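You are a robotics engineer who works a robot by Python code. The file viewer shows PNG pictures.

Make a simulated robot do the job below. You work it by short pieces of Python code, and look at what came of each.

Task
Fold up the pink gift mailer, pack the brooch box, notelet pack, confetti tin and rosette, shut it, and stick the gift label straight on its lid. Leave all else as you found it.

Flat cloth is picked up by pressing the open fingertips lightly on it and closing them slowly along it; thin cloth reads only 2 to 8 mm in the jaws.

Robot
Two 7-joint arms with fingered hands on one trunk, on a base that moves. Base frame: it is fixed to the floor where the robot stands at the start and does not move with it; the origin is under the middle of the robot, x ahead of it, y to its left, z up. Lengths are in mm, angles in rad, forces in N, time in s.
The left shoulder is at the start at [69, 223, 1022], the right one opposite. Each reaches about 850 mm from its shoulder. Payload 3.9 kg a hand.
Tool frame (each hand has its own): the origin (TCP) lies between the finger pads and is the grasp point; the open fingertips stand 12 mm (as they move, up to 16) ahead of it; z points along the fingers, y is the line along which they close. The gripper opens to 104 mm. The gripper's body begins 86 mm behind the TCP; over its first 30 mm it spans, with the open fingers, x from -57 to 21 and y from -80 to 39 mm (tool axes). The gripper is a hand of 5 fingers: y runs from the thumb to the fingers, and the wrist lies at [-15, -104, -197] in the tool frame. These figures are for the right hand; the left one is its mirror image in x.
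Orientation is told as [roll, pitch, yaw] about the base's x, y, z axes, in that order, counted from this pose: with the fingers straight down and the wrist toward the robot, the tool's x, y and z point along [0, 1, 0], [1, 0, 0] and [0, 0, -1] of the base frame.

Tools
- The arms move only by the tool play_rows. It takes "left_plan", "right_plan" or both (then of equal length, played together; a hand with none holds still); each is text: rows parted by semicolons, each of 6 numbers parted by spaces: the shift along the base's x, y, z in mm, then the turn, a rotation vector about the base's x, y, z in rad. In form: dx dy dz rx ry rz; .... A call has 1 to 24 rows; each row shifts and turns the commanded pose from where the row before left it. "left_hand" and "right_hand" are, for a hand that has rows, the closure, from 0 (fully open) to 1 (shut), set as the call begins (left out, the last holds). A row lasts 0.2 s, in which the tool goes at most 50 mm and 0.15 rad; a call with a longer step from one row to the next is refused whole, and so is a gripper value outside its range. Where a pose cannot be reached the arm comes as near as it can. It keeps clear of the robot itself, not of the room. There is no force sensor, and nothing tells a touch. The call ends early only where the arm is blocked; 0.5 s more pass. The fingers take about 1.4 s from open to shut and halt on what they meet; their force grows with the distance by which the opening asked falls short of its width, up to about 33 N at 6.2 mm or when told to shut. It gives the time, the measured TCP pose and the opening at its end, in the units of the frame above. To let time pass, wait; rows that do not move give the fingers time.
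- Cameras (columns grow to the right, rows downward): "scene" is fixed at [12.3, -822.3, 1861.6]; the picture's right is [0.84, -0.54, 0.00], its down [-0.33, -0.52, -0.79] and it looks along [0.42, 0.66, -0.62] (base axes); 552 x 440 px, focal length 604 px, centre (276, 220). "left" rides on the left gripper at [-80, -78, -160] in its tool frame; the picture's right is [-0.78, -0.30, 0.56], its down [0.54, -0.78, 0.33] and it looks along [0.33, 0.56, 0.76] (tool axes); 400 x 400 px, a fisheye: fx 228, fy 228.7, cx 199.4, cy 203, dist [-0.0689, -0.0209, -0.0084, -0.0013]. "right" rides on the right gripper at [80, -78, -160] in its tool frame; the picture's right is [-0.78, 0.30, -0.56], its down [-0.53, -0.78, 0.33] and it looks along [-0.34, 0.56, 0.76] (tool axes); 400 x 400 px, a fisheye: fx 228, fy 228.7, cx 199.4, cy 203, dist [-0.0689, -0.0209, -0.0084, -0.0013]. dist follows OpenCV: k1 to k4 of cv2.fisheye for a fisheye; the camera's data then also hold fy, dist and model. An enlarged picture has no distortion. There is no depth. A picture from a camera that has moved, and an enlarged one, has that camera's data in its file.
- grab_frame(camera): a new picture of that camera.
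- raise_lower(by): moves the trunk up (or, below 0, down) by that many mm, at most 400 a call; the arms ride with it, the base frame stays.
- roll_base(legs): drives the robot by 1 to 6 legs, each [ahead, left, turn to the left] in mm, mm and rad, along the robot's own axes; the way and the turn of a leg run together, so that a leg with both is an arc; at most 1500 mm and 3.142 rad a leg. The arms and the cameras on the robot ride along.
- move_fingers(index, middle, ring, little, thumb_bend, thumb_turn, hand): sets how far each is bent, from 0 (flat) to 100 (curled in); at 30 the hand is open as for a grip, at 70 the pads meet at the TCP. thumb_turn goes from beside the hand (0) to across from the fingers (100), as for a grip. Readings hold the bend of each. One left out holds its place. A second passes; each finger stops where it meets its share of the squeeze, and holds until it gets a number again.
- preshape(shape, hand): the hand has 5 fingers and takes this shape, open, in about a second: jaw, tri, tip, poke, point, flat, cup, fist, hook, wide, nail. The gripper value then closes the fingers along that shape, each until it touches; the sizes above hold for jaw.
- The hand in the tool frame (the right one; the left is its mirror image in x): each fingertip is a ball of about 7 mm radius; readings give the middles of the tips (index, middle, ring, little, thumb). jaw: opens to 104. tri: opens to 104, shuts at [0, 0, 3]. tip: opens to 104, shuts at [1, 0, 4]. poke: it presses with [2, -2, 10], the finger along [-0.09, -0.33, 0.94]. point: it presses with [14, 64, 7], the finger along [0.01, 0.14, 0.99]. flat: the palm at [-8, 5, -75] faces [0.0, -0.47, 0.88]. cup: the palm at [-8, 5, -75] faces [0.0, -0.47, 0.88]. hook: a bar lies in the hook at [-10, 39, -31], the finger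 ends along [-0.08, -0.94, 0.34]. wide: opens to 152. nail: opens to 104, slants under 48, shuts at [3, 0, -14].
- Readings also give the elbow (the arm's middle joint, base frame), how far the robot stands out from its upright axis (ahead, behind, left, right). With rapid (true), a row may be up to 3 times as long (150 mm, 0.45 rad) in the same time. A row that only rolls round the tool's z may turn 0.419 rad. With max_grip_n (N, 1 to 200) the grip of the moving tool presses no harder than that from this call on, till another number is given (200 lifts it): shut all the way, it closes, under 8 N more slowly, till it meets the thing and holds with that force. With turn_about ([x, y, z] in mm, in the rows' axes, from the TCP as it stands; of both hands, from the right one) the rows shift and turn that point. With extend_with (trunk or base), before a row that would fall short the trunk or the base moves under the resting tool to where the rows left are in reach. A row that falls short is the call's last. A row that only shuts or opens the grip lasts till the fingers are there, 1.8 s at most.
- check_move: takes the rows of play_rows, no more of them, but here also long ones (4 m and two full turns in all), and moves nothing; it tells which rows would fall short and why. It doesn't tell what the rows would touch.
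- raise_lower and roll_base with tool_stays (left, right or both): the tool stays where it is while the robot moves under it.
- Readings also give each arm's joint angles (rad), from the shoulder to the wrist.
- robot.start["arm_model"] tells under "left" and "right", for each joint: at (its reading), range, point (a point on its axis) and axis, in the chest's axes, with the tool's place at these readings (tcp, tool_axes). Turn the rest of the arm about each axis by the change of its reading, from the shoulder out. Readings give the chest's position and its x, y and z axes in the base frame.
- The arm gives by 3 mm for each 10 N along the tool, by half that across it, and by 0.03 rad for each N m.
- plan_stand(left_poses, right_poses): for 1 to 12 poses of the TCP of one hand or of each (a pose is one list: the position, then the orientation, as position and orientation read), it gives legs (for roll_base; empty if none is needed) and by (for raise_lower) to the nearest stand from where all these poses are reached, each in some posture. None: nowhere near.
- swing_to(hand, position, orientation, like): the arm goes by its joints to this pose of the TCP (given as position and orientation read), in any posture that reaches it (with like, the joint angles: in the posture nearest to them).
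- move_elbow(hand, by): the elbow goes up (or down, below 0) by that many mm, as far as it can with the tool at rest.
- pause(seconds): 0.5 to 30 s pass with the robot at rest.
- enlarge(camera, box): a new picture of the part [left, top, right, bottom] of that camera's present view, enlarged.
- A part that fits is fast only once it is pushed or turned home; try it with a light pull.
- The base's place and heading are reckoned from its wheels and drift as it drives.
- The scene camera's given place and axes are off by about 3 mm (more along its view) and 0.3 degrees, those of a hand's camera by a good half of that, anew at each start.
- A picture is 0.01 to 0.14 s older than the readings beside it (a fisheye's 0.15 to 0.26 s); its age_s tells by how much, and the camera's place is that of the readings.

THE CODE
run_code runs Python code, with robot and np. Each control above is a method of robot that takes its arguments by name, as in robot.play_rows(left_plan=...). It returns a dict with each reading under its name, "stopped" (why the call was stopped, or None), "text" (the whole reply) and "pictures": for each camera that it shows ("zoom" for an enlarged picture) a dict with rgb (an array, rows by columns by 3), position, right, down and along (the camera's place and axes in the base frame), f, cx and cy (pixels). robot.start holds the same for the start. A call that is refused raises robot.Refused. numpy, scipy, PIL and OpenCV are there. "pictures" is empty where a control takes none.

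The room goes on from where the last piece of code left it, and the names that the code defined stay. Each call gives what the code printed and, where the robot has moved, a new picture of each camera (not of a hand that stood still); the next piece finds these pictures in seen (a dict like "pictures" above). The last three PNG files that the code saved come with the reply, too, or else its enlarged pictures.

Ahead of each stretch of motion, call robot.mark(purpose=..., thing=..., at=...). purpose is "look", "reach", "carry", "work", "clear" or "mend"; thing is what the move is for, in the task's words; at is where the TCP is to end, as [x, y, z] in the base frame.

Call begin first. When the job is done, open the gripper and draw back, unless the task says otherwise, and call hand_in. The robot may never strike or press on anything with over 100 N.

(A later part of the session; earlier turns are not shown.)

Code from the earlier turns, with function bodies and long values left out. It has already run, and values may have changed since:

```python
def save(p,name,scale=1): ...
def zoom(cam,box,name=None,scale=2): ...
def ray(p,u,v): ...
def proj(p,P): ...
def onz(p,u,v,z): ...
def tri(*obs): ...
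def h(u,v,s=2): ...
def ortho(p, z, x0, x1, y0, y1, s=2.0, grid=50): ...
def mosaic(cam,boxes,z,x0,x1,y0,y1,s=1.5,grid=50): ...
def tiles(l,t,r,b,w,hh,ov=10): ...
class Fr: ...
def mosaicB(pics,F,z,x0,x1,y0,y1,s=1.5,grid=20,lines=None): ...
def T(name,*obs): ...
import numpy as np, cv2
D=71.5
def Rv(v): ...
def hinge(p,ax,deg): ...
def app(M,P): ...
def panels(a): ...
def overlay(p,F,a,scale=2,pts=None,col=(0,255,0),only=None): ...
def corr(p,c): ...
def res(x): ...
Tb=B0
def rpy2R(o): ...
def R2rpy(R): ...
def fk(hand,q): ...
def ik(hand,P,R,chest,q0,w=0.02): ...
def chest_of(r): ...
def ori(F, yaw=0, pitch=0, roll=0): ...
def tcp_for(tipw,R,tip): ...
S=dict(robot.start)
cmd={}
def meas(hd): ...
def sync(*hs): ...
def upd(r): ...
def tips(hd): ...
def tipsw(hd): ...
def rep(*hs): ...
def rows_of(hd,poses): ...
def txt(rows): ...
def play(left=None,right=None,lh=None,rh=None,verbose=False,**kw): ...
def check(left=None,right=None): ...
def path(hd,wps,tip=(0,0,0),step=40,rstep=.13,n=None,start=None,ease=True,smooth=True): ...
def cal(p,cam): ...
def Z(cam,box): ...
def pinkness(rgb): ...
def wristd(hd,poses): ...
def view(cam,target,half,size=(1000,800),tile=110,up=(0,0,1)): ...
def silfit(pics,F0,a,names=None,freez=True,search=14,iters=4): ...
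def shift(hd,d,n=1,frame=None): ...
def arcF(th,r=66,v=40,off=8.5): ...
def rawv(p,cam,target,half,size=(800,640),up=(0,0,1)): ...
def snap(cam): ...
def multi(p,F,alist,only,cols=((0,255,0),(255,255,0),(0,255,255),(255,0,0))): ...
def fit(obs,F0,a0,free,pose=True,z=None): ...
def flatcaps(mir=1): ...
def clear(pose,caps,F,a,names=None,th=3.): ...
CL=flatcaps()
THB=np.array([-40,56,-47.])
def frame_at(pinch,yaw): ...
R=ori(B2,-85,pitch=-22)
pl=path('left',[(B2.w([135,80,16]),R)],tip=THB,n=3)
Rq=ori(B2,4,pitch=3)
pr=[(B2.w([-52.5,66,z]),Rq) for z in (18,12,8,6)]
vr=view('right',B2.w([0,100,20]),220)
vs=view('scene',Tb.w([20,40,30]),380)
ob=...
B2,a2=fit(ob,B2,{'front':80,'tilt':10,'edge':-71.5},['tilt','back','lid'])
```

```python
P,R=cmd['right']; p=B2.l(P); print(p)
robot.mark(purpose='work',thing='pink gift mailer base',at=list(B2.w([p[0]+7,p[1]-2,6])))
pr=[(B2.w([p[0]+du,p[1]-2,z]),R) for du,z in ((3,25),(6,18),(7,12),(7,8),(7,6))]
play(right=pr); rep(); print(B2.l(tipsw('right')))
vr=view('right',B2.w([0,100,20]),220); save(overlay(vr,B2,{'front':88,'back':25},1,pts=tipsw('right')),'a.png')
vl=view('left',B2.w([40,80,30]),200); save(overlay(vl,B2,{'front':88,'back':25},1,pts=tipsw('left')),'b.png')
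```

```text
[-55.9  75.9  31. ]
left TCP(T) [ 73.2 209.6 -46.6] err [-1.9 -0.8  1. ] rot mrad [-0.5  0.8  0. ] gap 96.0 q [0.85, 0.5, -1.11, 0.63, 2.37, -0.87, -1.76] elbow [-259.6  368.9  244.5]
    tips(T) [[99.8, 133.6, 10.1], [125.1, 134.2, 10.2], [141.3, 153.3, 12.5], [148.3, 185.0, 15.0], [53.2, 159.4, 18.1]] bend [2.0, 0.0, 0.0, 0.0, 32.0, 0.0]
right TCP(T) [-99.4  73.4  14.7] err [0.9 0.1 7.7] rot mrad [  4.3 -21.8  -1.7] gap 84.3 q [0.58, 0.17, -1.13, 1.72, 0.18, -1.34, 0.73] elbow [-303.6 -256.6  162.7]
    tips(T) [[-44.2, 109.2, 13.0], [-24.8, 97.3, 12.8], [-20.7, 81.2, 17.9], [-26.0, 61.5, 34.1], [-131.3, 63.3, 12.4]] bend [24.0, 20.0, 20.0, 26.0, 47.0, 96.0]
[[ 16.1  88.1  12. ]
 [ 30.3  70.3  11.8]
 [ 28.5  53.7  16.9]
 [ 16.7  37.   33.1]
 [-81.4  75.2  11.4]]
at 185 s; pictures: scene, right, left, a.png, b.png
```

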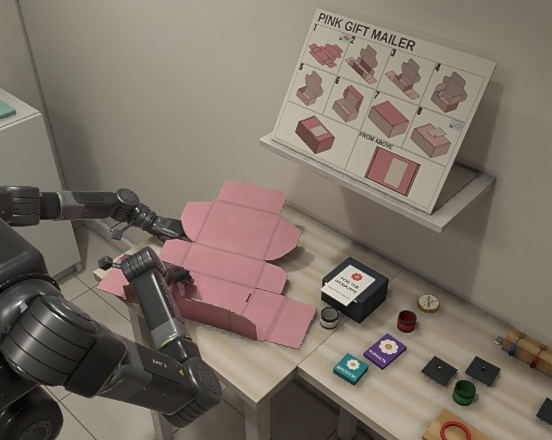

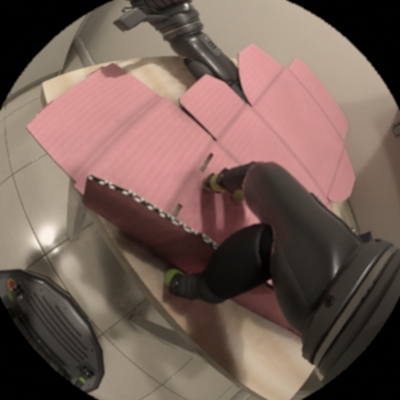

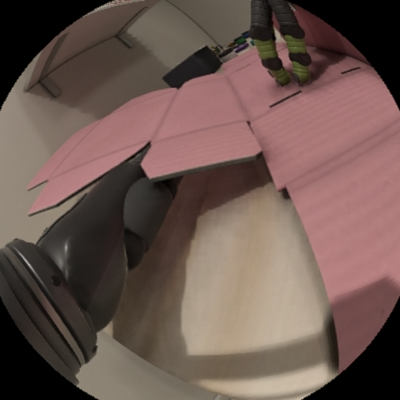

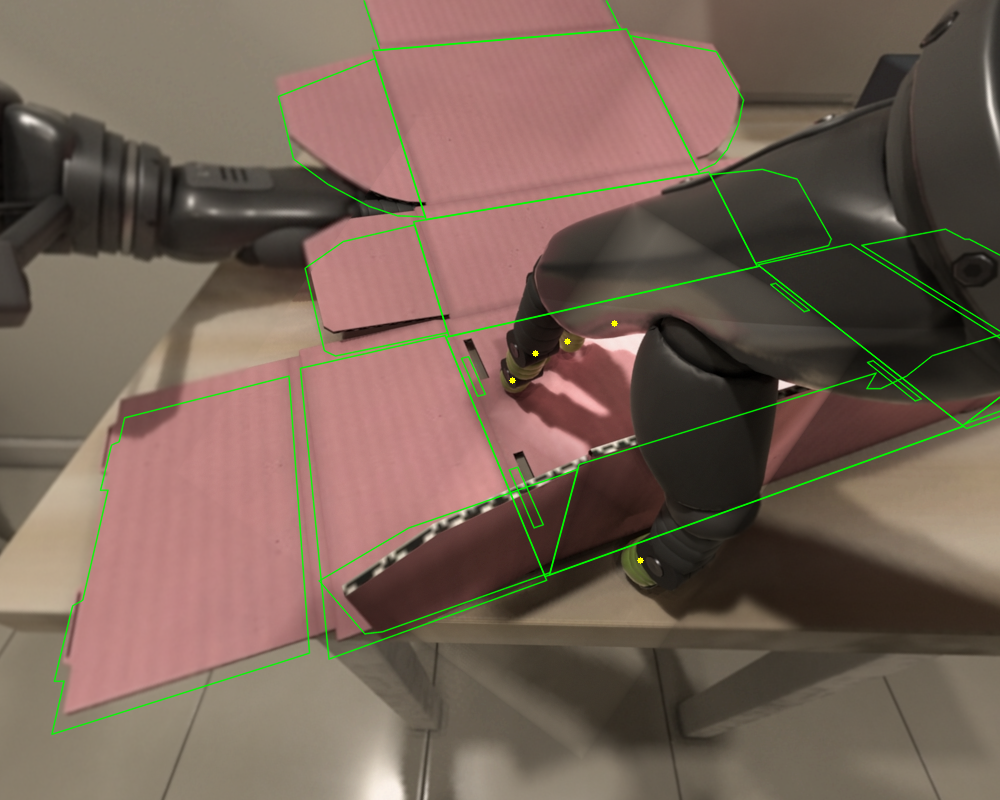

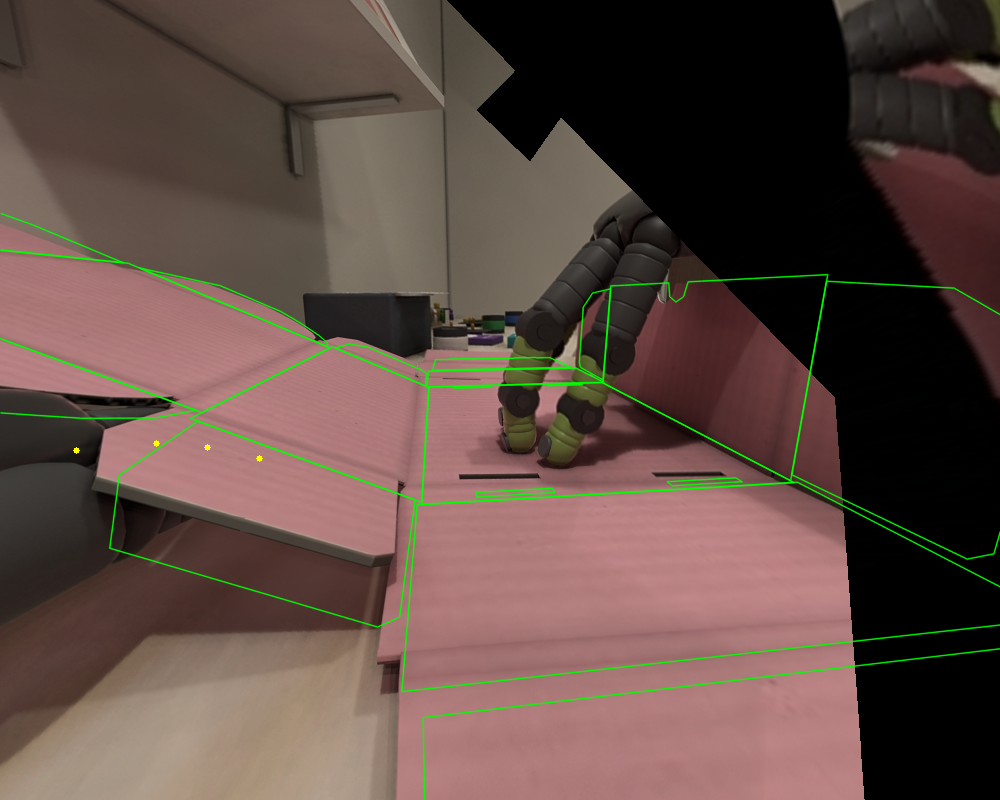

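```python
v1=view('left',B2.w([10,80,10]),90); save(overlay(v1,B2,{},1,pts=tipsw('right'),only=['base']),'a.png')
v2=view('right',tipsw('right')[4],70); save(overlay(v2,B2,{},1,pts=tipsw('right'),only=['base']),'b.png')
ob=[(vr,(448,316),'base',2),(vr,(298,357),'sL',2),(vr,(66,713),'iL',11),(vr,(122,399),'iL',2),(vl,(403,483),'base',2),(vl,(379,662),'sL',2),(vr,(424,204),'lid',1),(vl,(176,401),'lid',1)]
B3,a3=fit(ob,B2,{'front':80,'tilt':0,'edge':-71.5,'back':25},['tilt','back','sL'])
```

```text
fit T [-21.4  21.2   1. ] yaw 20.78 {'front': 80.0, 'tilt': 2.9, 'edge': -71.5, 'back': 19.9, 'sL': -0.2} res mm [2.9 3.5 0.4 1.3 0.3 2.3 1.7 1. ]
at 185 s; pictures: a.png, b.png
```

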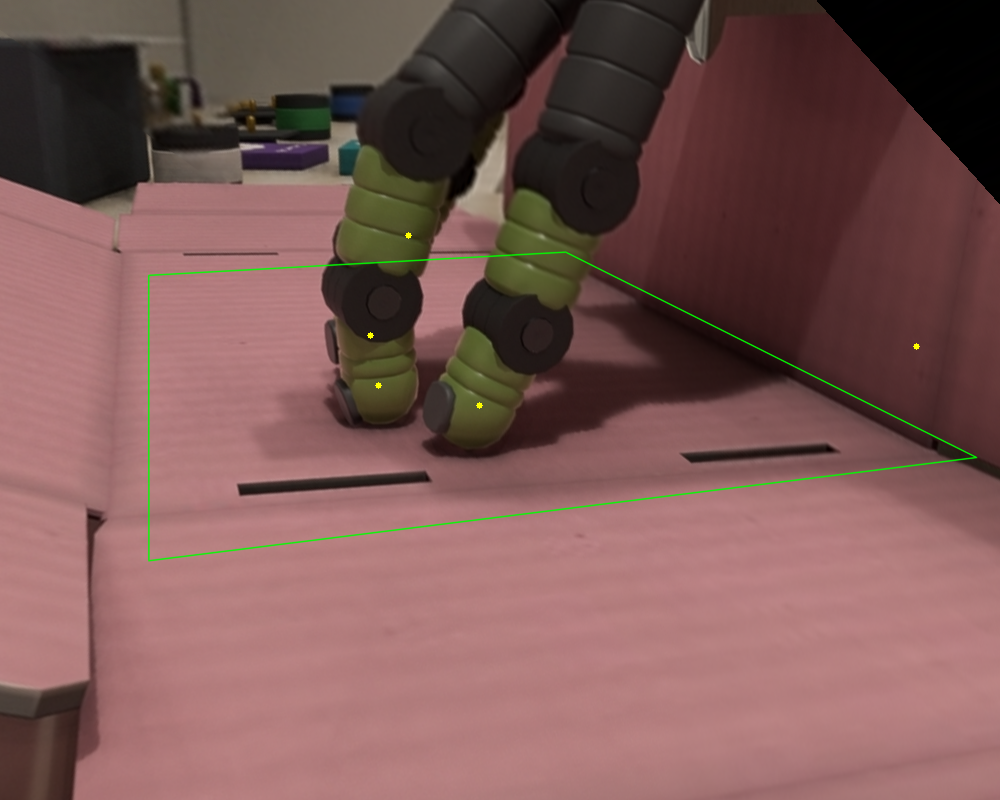

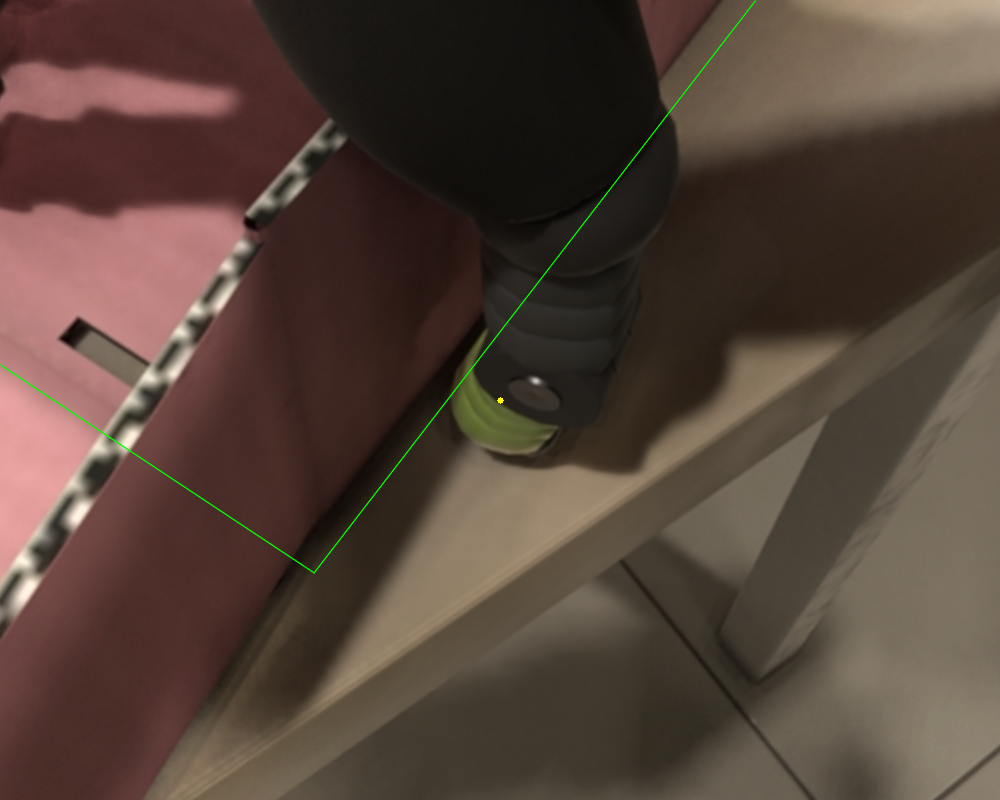

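```python
vs=view('scene',Tb.w([20,40,30]),380)
Bq=silfit([vs],B3,{},names=['sL','iL','sR','iR'],freez=True)
Bq=silfit([vs],Fr(B3.o[0],B3.o[1],B3.a,782),{},names=['sL','iL','sR','iR'],freez=False)
save(overlay(vs,Bq,{'front':85,'back':23},1),'a.png')
Bq=silfit([vr],B3,{},names=['sL','iL','sR','iR'],freez=True)
save(overlay(vr,Bq,{'front':85,'back':23},1),'b.png')
v3=view('left',B2.w([70,200,0]),110); save(v3,'c.png'); print(S['chest position'])
```

```text
silfit n 49 rms px 1.67 T [-61.  -10.5  61.1] yaw 20.98
silfit n 50 rms px 4.38 T [-22.3  21.7   0. ] yaw 21.31
silfit n 31 rms px 0.57 T [-24.5  14.6  12.6] yaw 20.77
[-52.4, 10.0, 1216.1]
at 185 s; pictures: a.png, b.png, c.png
```

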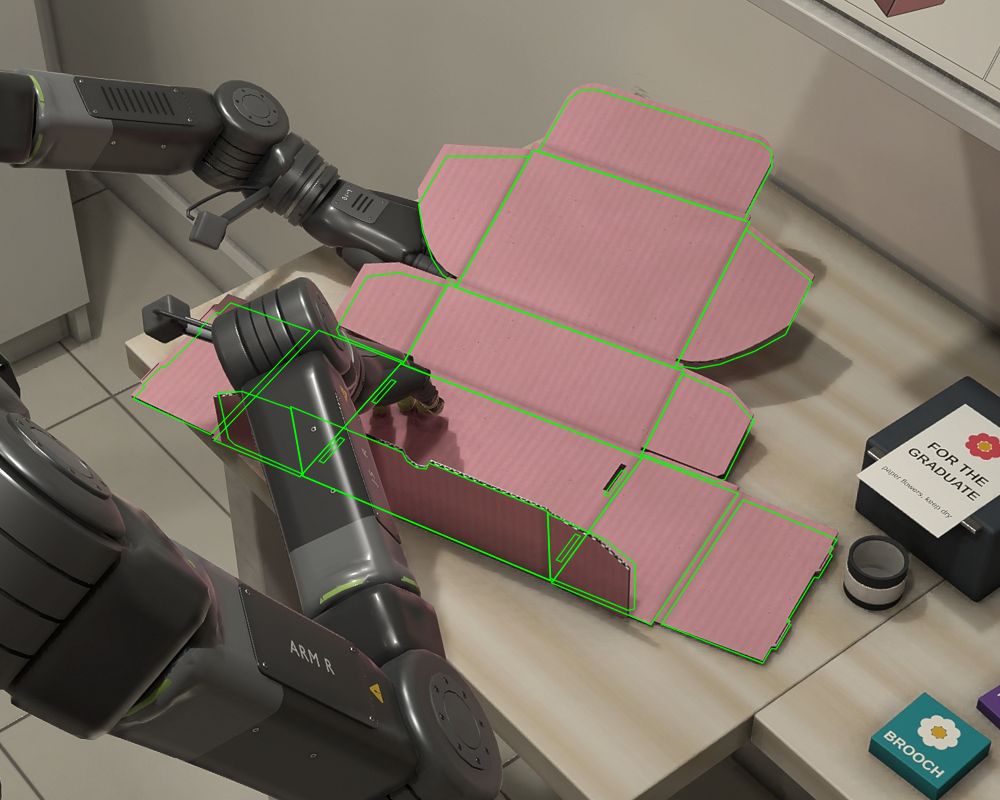

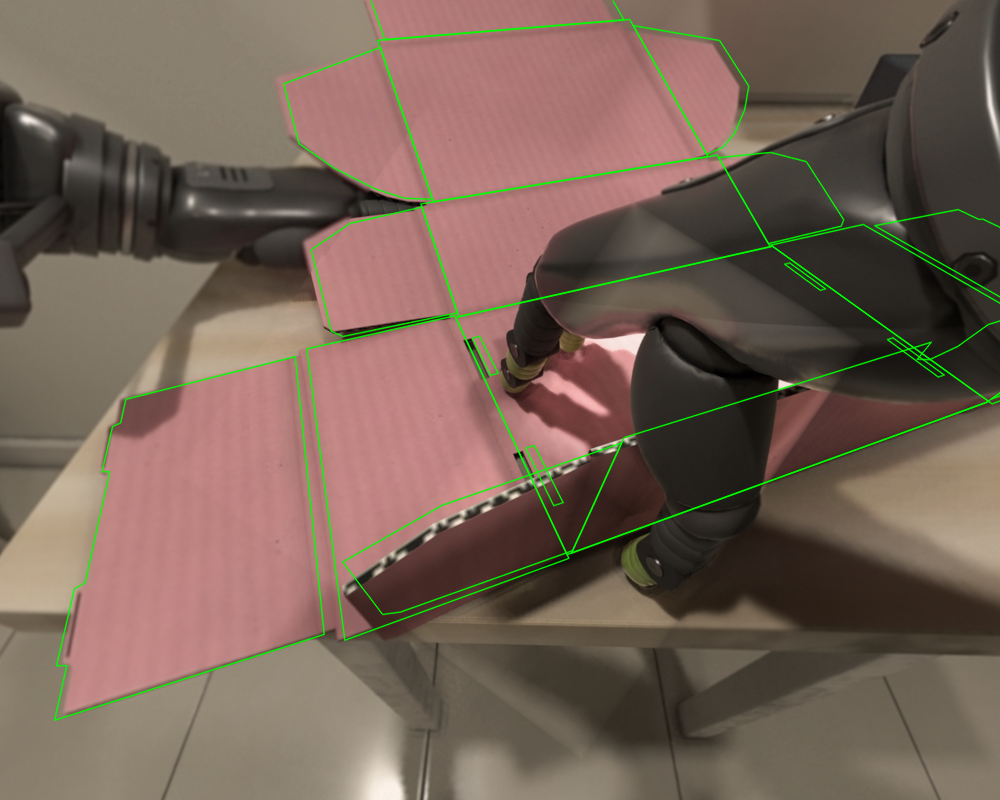

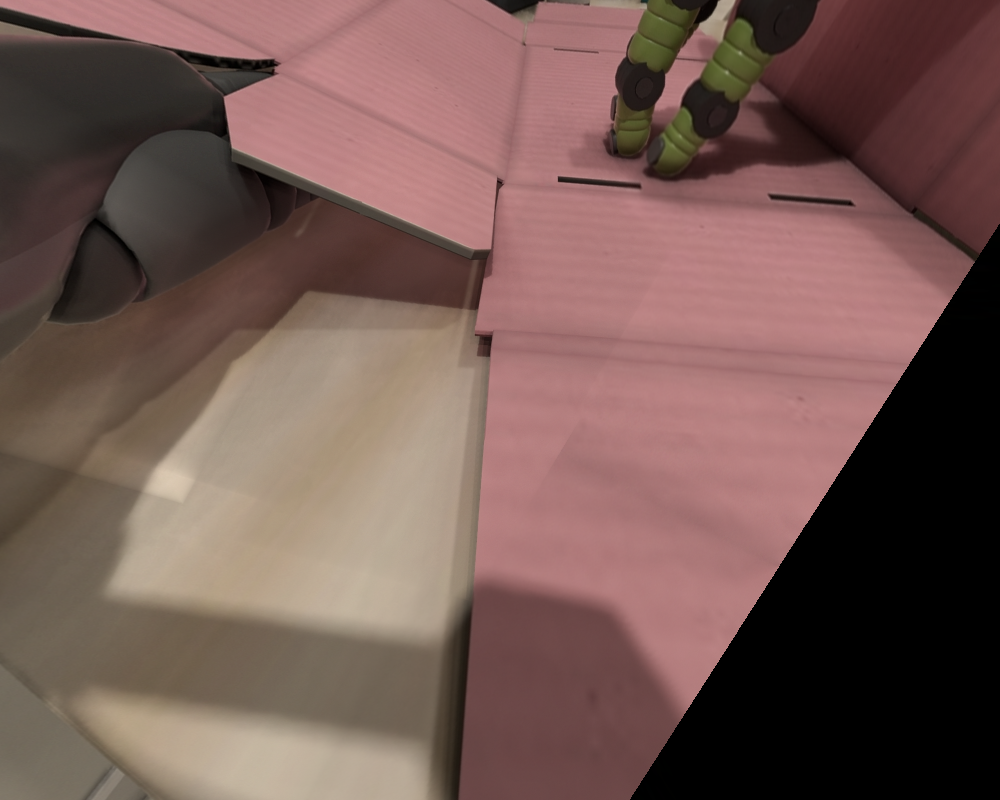

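```python
B=Fr(*Tb.w([-22.5,20,0])[:2],Tb.a+np.radians(21),784.)
def arcB(th,r=61,v=82,off=12):
    t=np.radians(th); return B.w([D+r*np.cos(t)+off*np.sin(t),v,r*np.sin(t)-off*np.cos(t)])
def oriB(th): return ori(B,np.interp(th,[25,45,70,150],[-84,-90,-96,-96]),pitch=np.interp(th,[25,50,90,150],[-22,-20,-12,-10]),roll=np.interp(th,[25,70,120,150],[0,0,-10,-13]))
print(B.l(tipsw('left')))
ths=[35,45,60,75,90,104,120,135,147]
poses=[(tcp_for(arcB(t,r=np.interp(t,[35,60],[57,61])),oriB(t),THB),oriB(t)) for t in ths]
print(wristd('left',poses))
for t,p in zip(ths,poses): print(t,clear(p,CL,B,{'back':t,'lid':-max(0,t-112)},['lid','wL','ebL','back','sL']))
check(left=poses)
```

```text
[[154.9  62.2   8.1]
 [178.7  53.7   8.2]
 [200.6  65.7  10.5]
 [218.6  92.8  13. ]
 [120.7 103.   16.1]]
[625, 625, 618, 607, 594, 586, 579, 573, 571]
35 {'back': (-1, 0), 'lid': (9, 0), 'ebL': (-8, 1), 'wL': (3, 6), 'sL': (50, 0), 'table': 9}
45 {'back': (0, 0), 'lid': (8, 0), 'ebL': (-3, 1), 'wL': (7, 6), 'sL': (52, 0), 'table': 19}
60 {'back': (1, 0), 'lid': (7, 0), 'ebL': (3, 0), 'wL': (8, 0), 'sL': (55, 0), 'table': 31}
75 {'back': (1, 0), 'lid': (8, 0), 'ebL': (6, 0), 'wL': (9, 0), 'sL': (56, 0), 'table': 37}
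90 {'back': (1, 0), 'lid': (10, 0), 'ebL': (8, 0), 'wL': (11, 0), 'sL': (56, 0), 'table': 36}
104 {'back': (2, 0), 'lid': (11, 0), 'ebL': (9, 0), 'wL': (13, 0), 'sL': (56, 0), 'table': 34}
120 {'back': (1, 0), 'lid': (11, 0), 'ebL': (10, 0), 'wL': (15, 0), 'sL': (49, 2), 'table': 26}
135 {'back': (1, 0), 'lid': (11, 0), 'ebL': (10, 0), 'wL': (15, 0), 'sL': (39, 3), 'table': 16}
147 {'back': (-4, 2), 'lid': (11, 0), 'ebL': (10, 0), 'wL': (15, 0), 'sL': (28, 3), 'table': 6}
every row is in reach
left fingertips at the last pose, as now bent (base frame): [[441.0, 214.0, 805.0], [466.0, 215.0, 798.0], [481.0, 233.0, 797.0], [489.0, 265.0, 799.0], [400.0, 238.0, 828.0]]
at 185 s; pictures: scene
```

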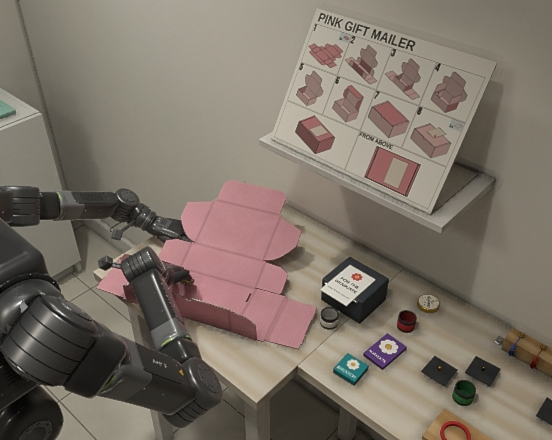

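```python
def oriB(th): return ori(B,np.interp(th,[25,45,70,150],[-80,-86,-95,-96]),pitch=np.interp(th,[25,50,90,150],[-22,-19,-12,-15]),roll=np.interp(th,[25,70,120,150],[0,0,-10,-14]))
robot.mark(purpose='work',thing='pink gift mailer back wall',at=list(tcp_for(arcB(100),oriB(100),THB)))
pl=path('left',[(arcB(33,56,90),oriB(33))]+[(arcB(t,r=np.interp(t,[35,60],[57,61])),oriB(t)) for t in (45,60,75,88,100)],tip=THB,step=11)
print(len(pl),wristd('left',pl))
play(left=pl); rep(); print(B.l(tipsw('left')),B.l(tipsw('right')))
vr=view('right',B.w([40,90,60]),240); save(overlay(vr,B,{'front':85,'back':100},1,pts=tipsw('left')),'a.png')
vs=view('scene',B.w([20,0,90]),380); save(overlay(vs,B,{'front':85,'back':100},1),'b.png')
```

```text
10 [615, 611, 611, 611, 610, 607, 602, 594, 589, 587]
left TCP(T) [ 36.7 172.9   4.2] err [ 0.2 -1.6  1.9] rot mrad [-4.6  4.5 -2.4] gap 96.0 q [1.02, 0.58, -1.35, 0.89, 2.22, -0.97, -1.42] elbow [-245.   390.5  286.4]
    tips(T) [[53.7, 86.0, 51.3], [77.5, 81.5, 44.1], [97.8, 96.3, 45.3], [112.3, 125.2, 49.4], [15.8, 119.4, 68.0]] bend [0.0, 0.0, 0.0, 0.0, 70.0, 0.0]
right TCP(T) [-98.1  71.7  12.1] err [ 2.2 -1.6  5.1] rot mrad [  0.7 -25.8  -7.5] gap 93.1 q [0.58, 0.17, -1.13, 1.71, 0.18, -1.33, 0.74] elbow [-298.9 -256.   162.5]
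    tips(T) [[-42.1, 108.6, 10.4], [-32.8, 98.8, 6.9], [-19.4, 79.0, 15.6], [-24.9, 59.4, 31.8], [-136.9, 56.2, 8.0]] bend [24.0, 23.0, 20.0, 26.0, 33.0, 97.0]
[[ 94.8  34.3  49.3]
 [115.4  21.5  42.1]
 [139.6  28.1  43.3]
 [163.5  49.9  47.4]
 [ 71.4  79.1  66. ]] [[ 13.4  89.7   8.4]
 [ 18.6  77.3   4.9]
 [ 24.   54.   13.6]
 [ 11.9  37.6  29.8]
 [-93.8  74.8   6. ]]
at 188 s; pictures: scene, right, left, a.png, b.png
```

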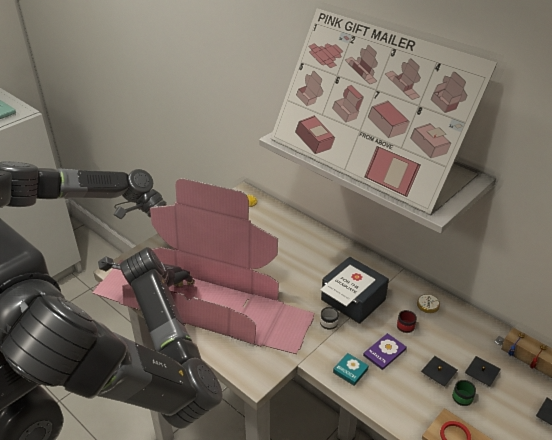

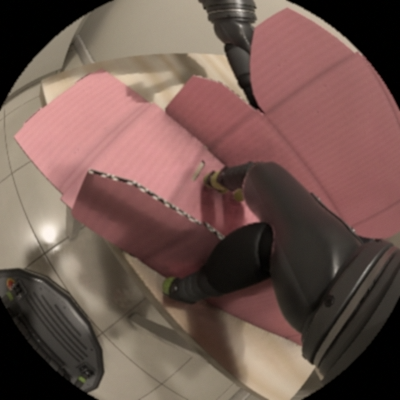

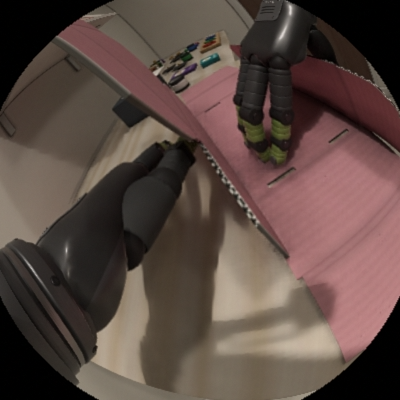

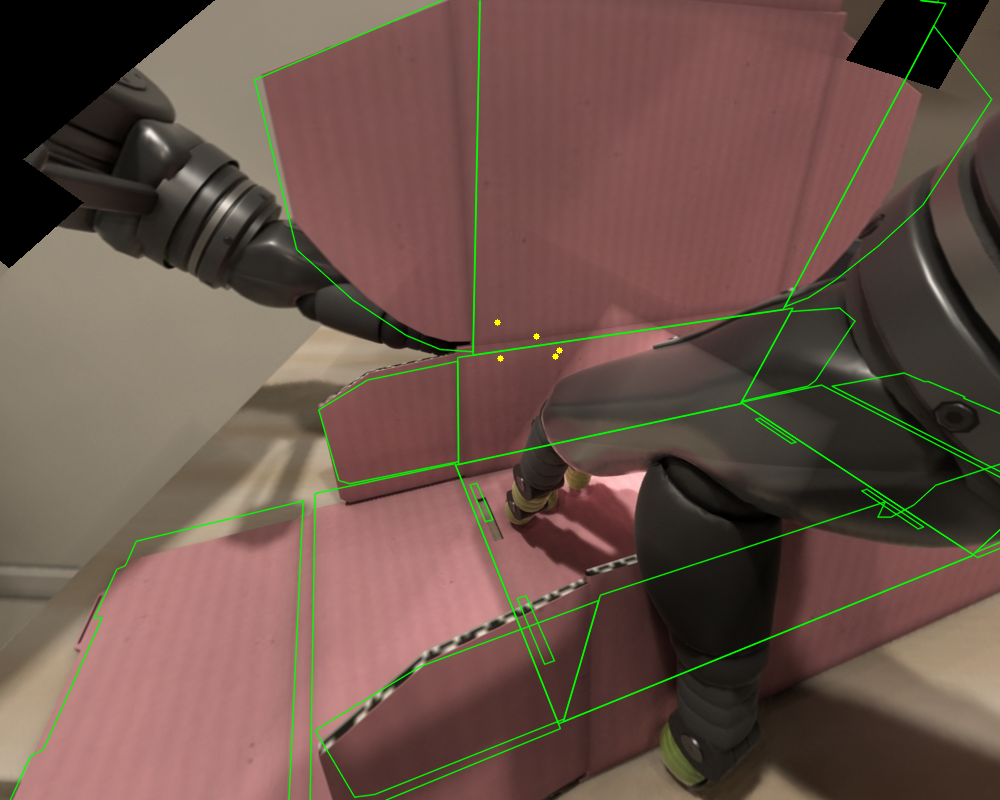

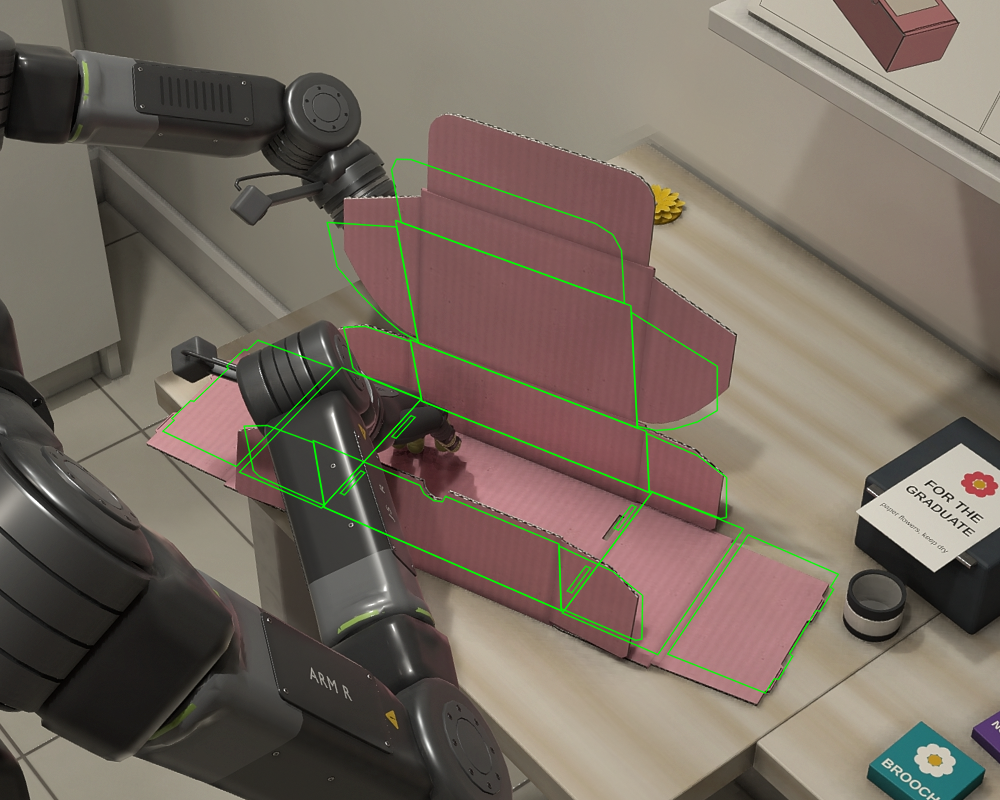

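```python
ob=[(vs,(147,444),'iL',11),(vs,(757,704),'iR',11),(vs,(827,583),'iR',2),(vs,(655,268),'lid',3),(vs,(422,188),'lid',2),(vs,(647,430),'back',3),(vs,(736,334),'wR',5),(vs,(630,656),'efR',2),(vs,(637,596),'efR',3),(vr,(588,572),'front',2),(vr,(585,776),'front',1),(vr,(127,563),'iL',2),(vr,(471,344),'lid',1)]
B,aa=fit(ob,B,{'front':95,'back':90},['front','back','lid'],z=782.5)
print(B.l(tipsw('left')),B.l(tipsw('right')))
save(overlay(vs,B,aa,1),'b.png'); save(overlay(vr,B,aa,1),'a.png')
```

```text
fit T [-36.4  15.8   0.5] yaw 21.11 {'front': 99.6, 'back': 86.7, 'lid': -3.1} res mm [2.9 2.4 3.  2.2 2.  1.6 2.1 4.2 3.2 3.4 1.9 3.9 4.6]
[[109.4  33.   50.8]
 [130.   20.3  43.6]
 [154.2  26.8  44.8]
 [178.1  48.5  48.9]
 [ 86.1  77.9  67.5]] [[ 28.1  88.6   9.9]
 [ 33.3  76.2   6.4]
 [ 38.6  52.9  15.1]
 [ 26.5  36.6  31.3]
 [-79.2  73.9   7.5]]
at 188 s; pictures: b.png, a.png
```

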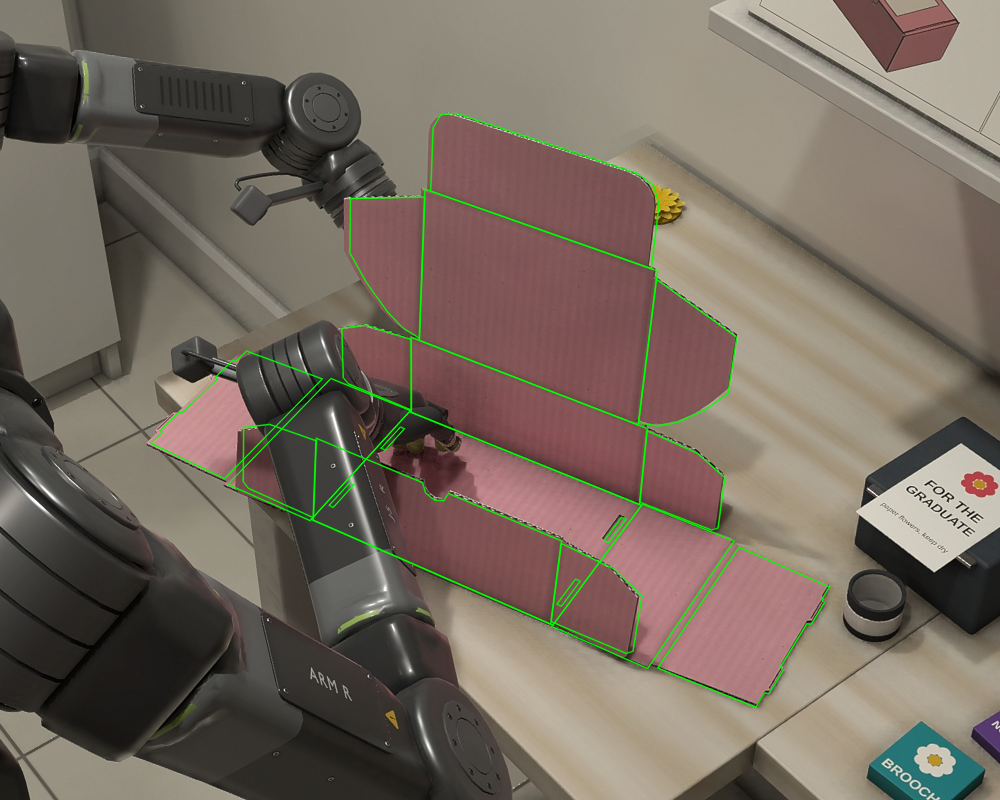

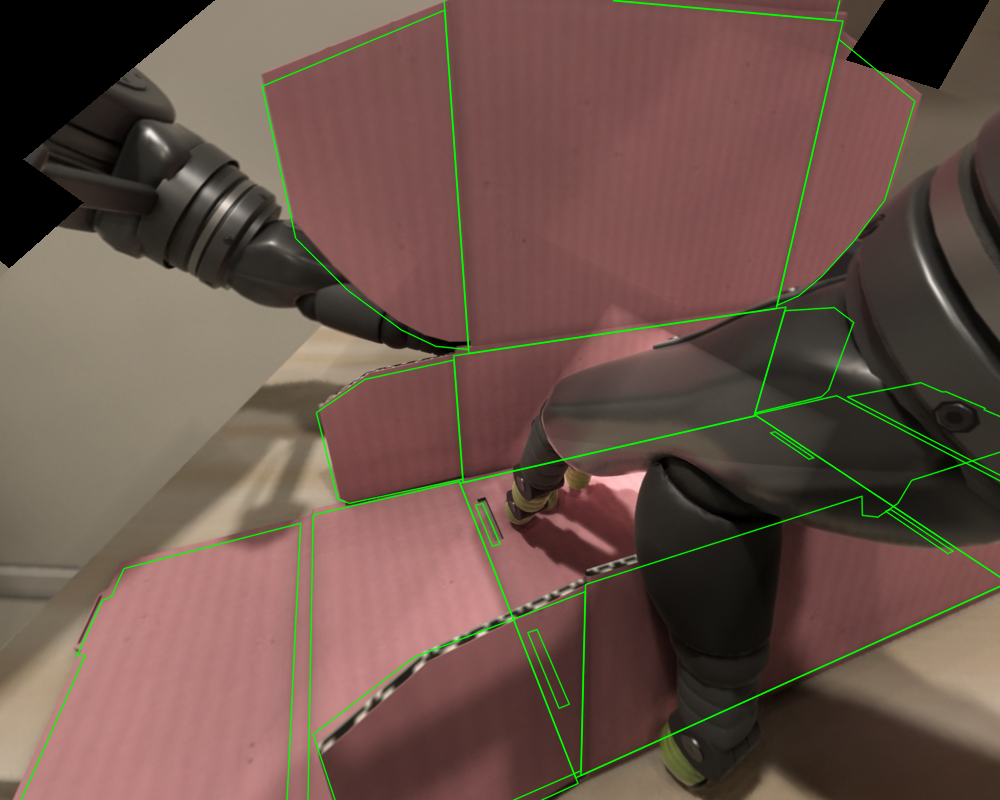

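```python
robot.mark(purpose='work',thing='pink gift mailer back wall',at=list(B.w([-75,72,14.5])))
pl=path('left',[(arcB(70,63),oriB(75)),(arcB(52,62),oriB(65))],tip=THB,n=4)
P,R=cmd['right']; Rq=ori(B,3)
pr=[(P,R),(P,R),(P+[0,0,4],R),(P+[0,0,10],R)]
play(left=pl,right=pr)
play(right=path('right',[(B.w([-74,72,17]),Rq),(B.w([-75,72,14.5]),Rq)],n=3),rh=0.62)
play(right=[cmd['right']],rh=1.0); rep(); print(B.l(tipsw('left')),B.l(tipsw('right')))
vr=view('right',B.w([40,90,60]),240); save(overlay(vr,B,{'front':82,'back':52},1,pts=tipsw('left')),'a.png')
vs=view('scene',B.w([20,0,90]),380); save(overlay(vs,B,{'front':82,'back':52},1),'b.png')
```

```text
left TCP(T) [ 69.9 185.3 -19.4] err [-0.9 -0.7 -0.5] rot mrad [-5.  -1.6 -1.9] gap 96.0 q [0.97, 0.5, -1.24, 0.7, 2.26, -0.96, -1.64] elbow [-240.1  366.6  266.1]
    tips(T) [[84.5, 100.8, 32.7], [109.2, 97.1, 28.7], [128.5, 112.9, 31.9], [141.1, 142.6, 36.7], [43.7, 134.4, 41.1]] bend [0.0, 0.0, 0.0, 0.0, 32.0, 0.0]
right TCP(T) [-134.5   54.6   15. ] err [-2.2 -1.3  0. ] rot mrad [-9.5 -3.2  0.1] gap 3.5 q [0.51, 0.24, -1.16, 1.88, 0.09, -1.39, 0.82] elbow [-324.3 -282.   155.3]
    tips(T) [[-135.9, 60.3, 11.8], [-127.8, 45.4, 12.4], [-121.3, 30.8, 13.6], [-115.4, 16.1, 27.8], [-144.9, 50.7, 12.9]] bend [71.0, 72.0, 71.0, 72.0, 64.0, 100.0]
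[[143.4  35.7  32.2]
 [165.2  23.5  28.2]
 [188.8  31.2  31.4]
 [211.3  54.4  36.2]
 [117.4  81.8  40.6]] [[-76.8  77.4  11.3]
 [-74.6  60.6  11.9]
 [-73.8  44.6  13.1]
 [-73.5  28.8  27.3]
 [-88.6  71.7  12.4]]
at 193 s; pictures: scene, right, left, a.png, b.png
```

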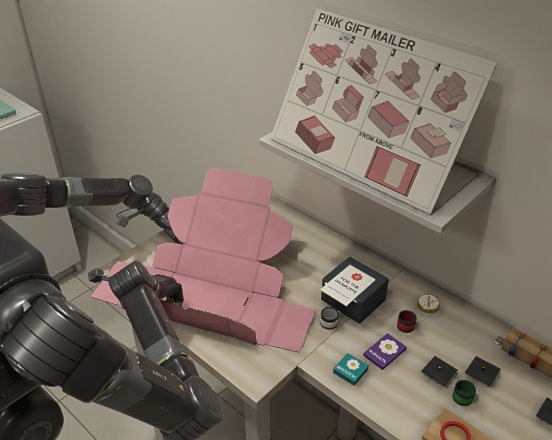

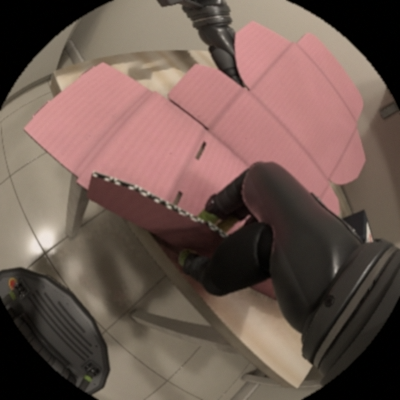

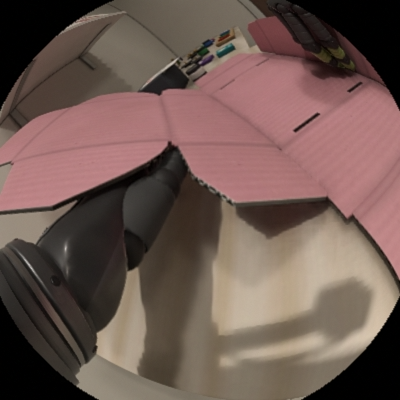

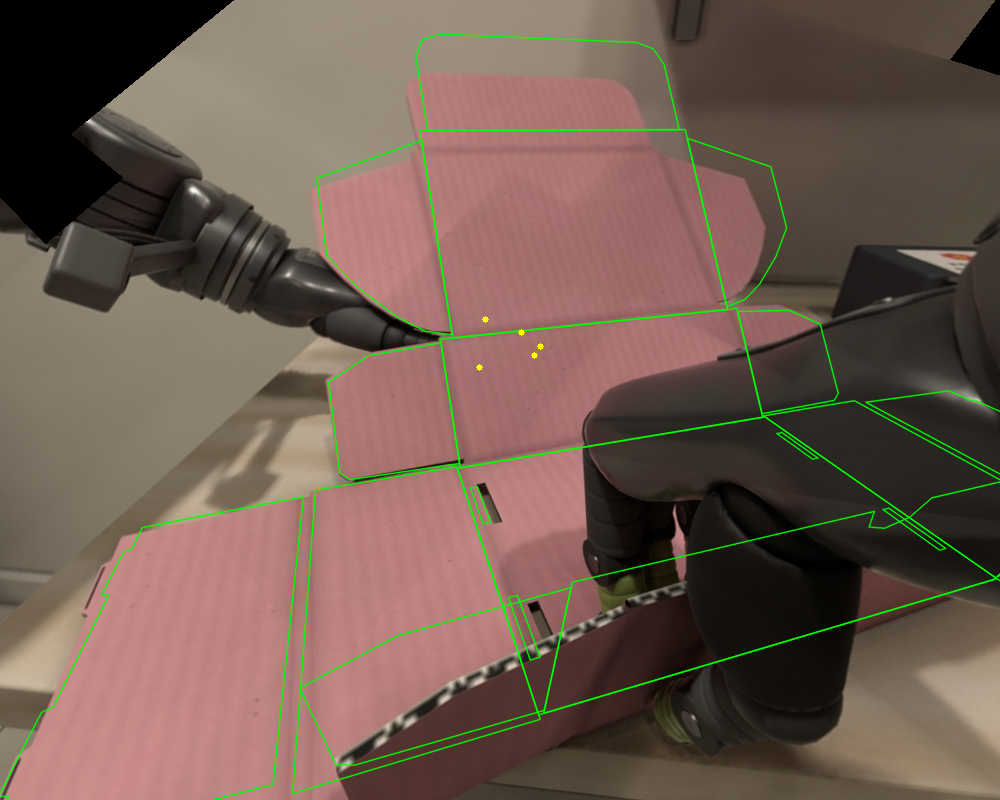

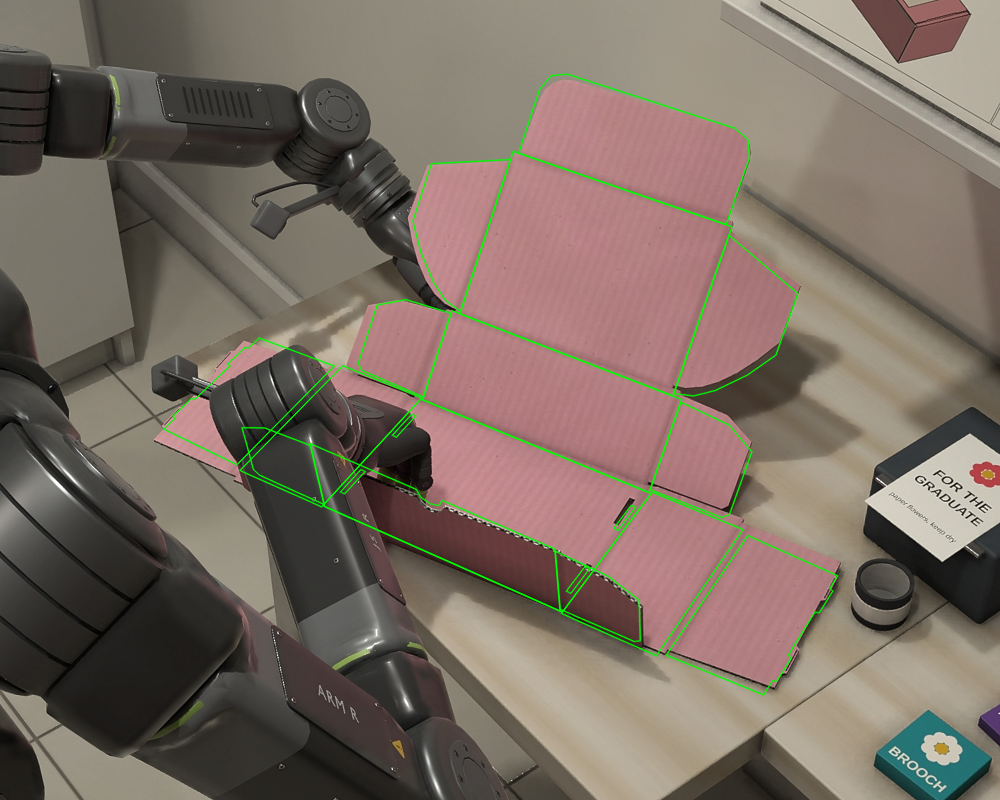

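```python
upd(robot.move_fingers(middle=22,ring=26,hand='right')); print(tips('right'))
P,R=cmd['right']
Rq=ori(B,3,pitch=8)
play(right=path('right',[(P+B.R@[3,0,-1],Rq)],n=2)); rep('right'); print(B.l(tipsw('right')))
vr=view('right',B.w([40,90,60]),240); save(overlay(vr,B,{'front':82,'back':52},1,pts=tipsw('left')),'a.png')
vs=view('scene',B.w([20,0,90]),380); save(overlay(vs,B,{'front':82,'back':52},1),'b.png')
```

```text
[[  8.1   2.7   3.8]
 [-13.   34.4   7.8]
 [-31.4  62.5   1.7]
 [-43.1   1.7 -12.4]
 [  0.4  -9.9   2.3]]
right TCP(T) [-129.2   55.6   19.1] err [ 0.3 -1.4  5.1] rot mrad [ -4.1 -29.9  -5.9] gap 0.2 q [0.56, 0.18, -1.13, 1.81, 0.2, -1.49, 0.78] elbow [-308.9 -265.   163. ]
    tips(T) [[-130.4, 63.9, 14.9], [-87.0, 59.5, 8.8], [-59.1, 51.5, 11.6], [-109.1, 17.6, 31.9], [-138.6, 51.9, 17.9]] bend [70.0, 43.0, 27.0, 72.0, 63.0, 100.0]
[[-70.4  78.7  14.4]
 [-31.4  59.    8.3]
 [ -8.3  41.5  11.1]
 [-67.2  27.9  31.4]
 [-82.4  70.5  17.4]]
at 196 s; pictures: scene, right, a.png, b.png
```

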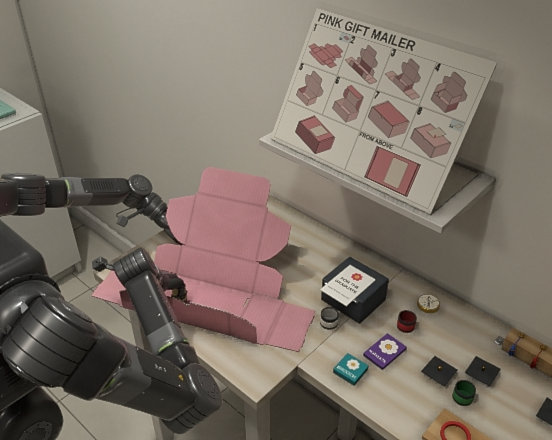

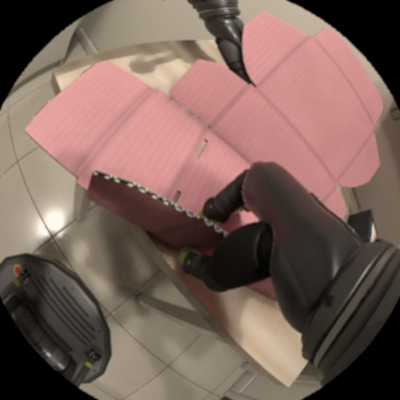

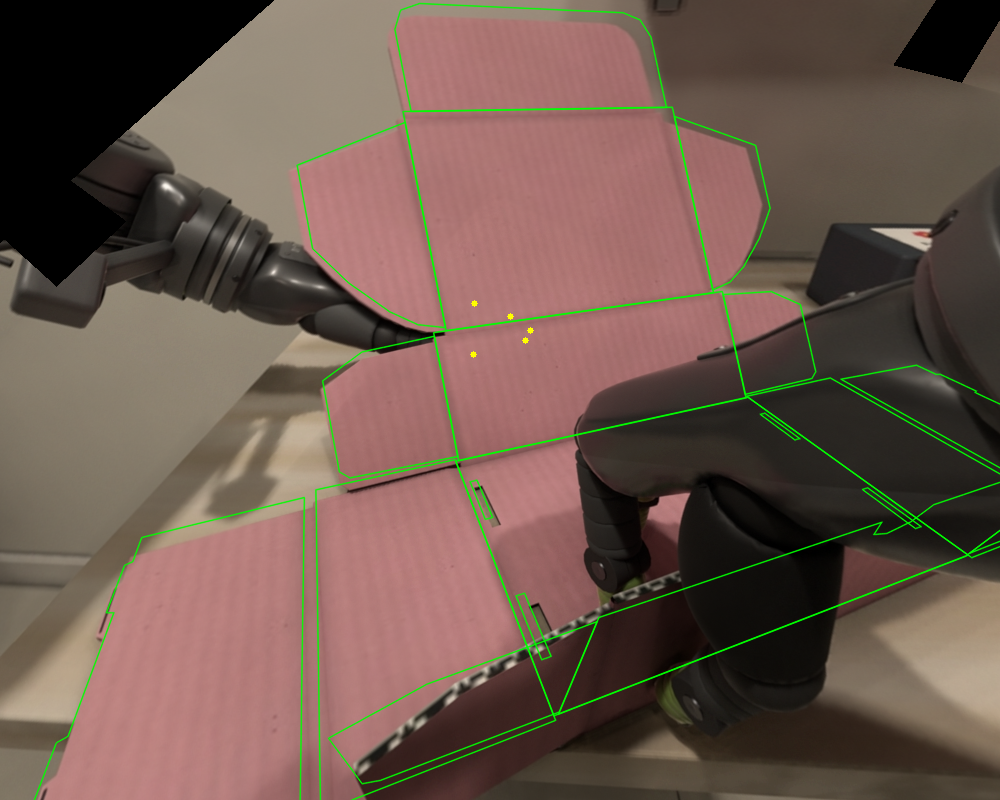

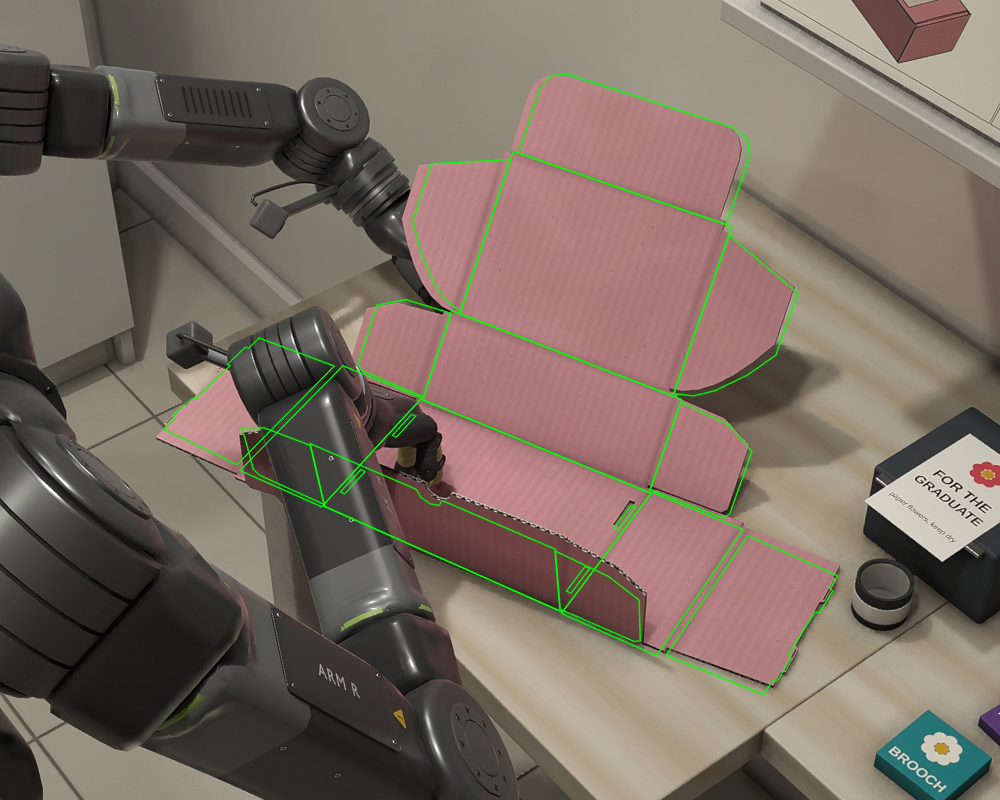

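```python
ob=[(vs,(156,437),'iL',11),(vs,(777,686),'iR',11),(vs,(840,563),'iR',2),(vs,(724,227),'lid',3),(vs,(507,153),'lid',2),(vs,(648,489),'base',1),(vr,(455,466),'base',2),(vr,(134,549),'iL',2),(vr,(443,334),'lid',1)]
B,aa=fit(ob,B,{'front':90,'back':52},['back','lid'],z=783)
robot.mark(purpose='work',thing='pink gift mailer back wall',at=list(tcp_for(arcB(120),oriB(120),THB)))
pl=path('left',[(arcB(t,r=62,v=80),oriB(t)) for t in (65,80,95,108,120)],tip=THB,step=12)
play(left=pl); rep(); print(B.l(tipsw('left')),B.l(tipsw('right')))
vl=view('left',B.w([0,80,50]),200); save(overlay(vl,B,{'front':88,'back':120},1,pts=tipsw('left')),'a.png')
vs=view('scene',B.w([20,0,90]),380); save(overlay(vs,B,{'front':88,'back':120},1),'b.png')
```

```text
fit T [-36.1  15.    1. ] yaw 23.29 {'front': 90.0, 'back': 60.5, 'lid': -16.8} res mm [2.3 2.8 1.7 3.5 1.1 2.3 0.8 3.4 2.6]
left TCP(T) [ -7.9 159.7  -2.4] err [-1.6  0.8  1.7] rot mrad [-3.8  4.4  5.5] gap 96.0 q [0.96, 0.69, -1.36, 1.13, 2.21, -0.85, -1.28] elbow [-269.5  417.3  281.6]
    tips(T) [[16.0, 75.4, 46.4], [39.5, 71.7, 38.0], [59.1, 87.4, 37.4], [72.4, 117.0, 39.6], [-22.2, 108.5, 63.8]] bend [0.0, 0.0, 0.0, 0.0, 72.0, 0.0]
right TCP(T) [-127.5   57.1   18.7] err [2.  0.1 4.7] rot mrad [ -1.1 -39.4 -11.8] gap 0.1 q [0.56, 0.19, -1.13, 1.81, 0.19, -1.48, 0.79] elbow [-309.9 -263.6  160.6]
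    tips(T) [[-129.4, 65.1, 14.3], [-57.0, 76.3, 5.6], [-57.3, 52.6, 11.9], [-107.7, 18.9, 31.6], [-137.9, 53.4, 17.9]] bend [71.0, 21.0, 27.0, 71.0, 64.0, 100.0]
[[ 71.7  34.8  45.4]
 [ 91.9  22.1  37. ]
 [116.1  28.8  36.4]
 [140.1  50.8  38.6]
 [ 49.8  80.4  62.8]] [[-65.8  82.9  13.3]
 [  5.   64.5   4.6]
 [ -4.6  42.9  10.9]
 [-64.2  31.9  30.6]
 [-78.3  75.5  16.9]]
at 198 s; pictures: scene, left, a.png, b.png
```

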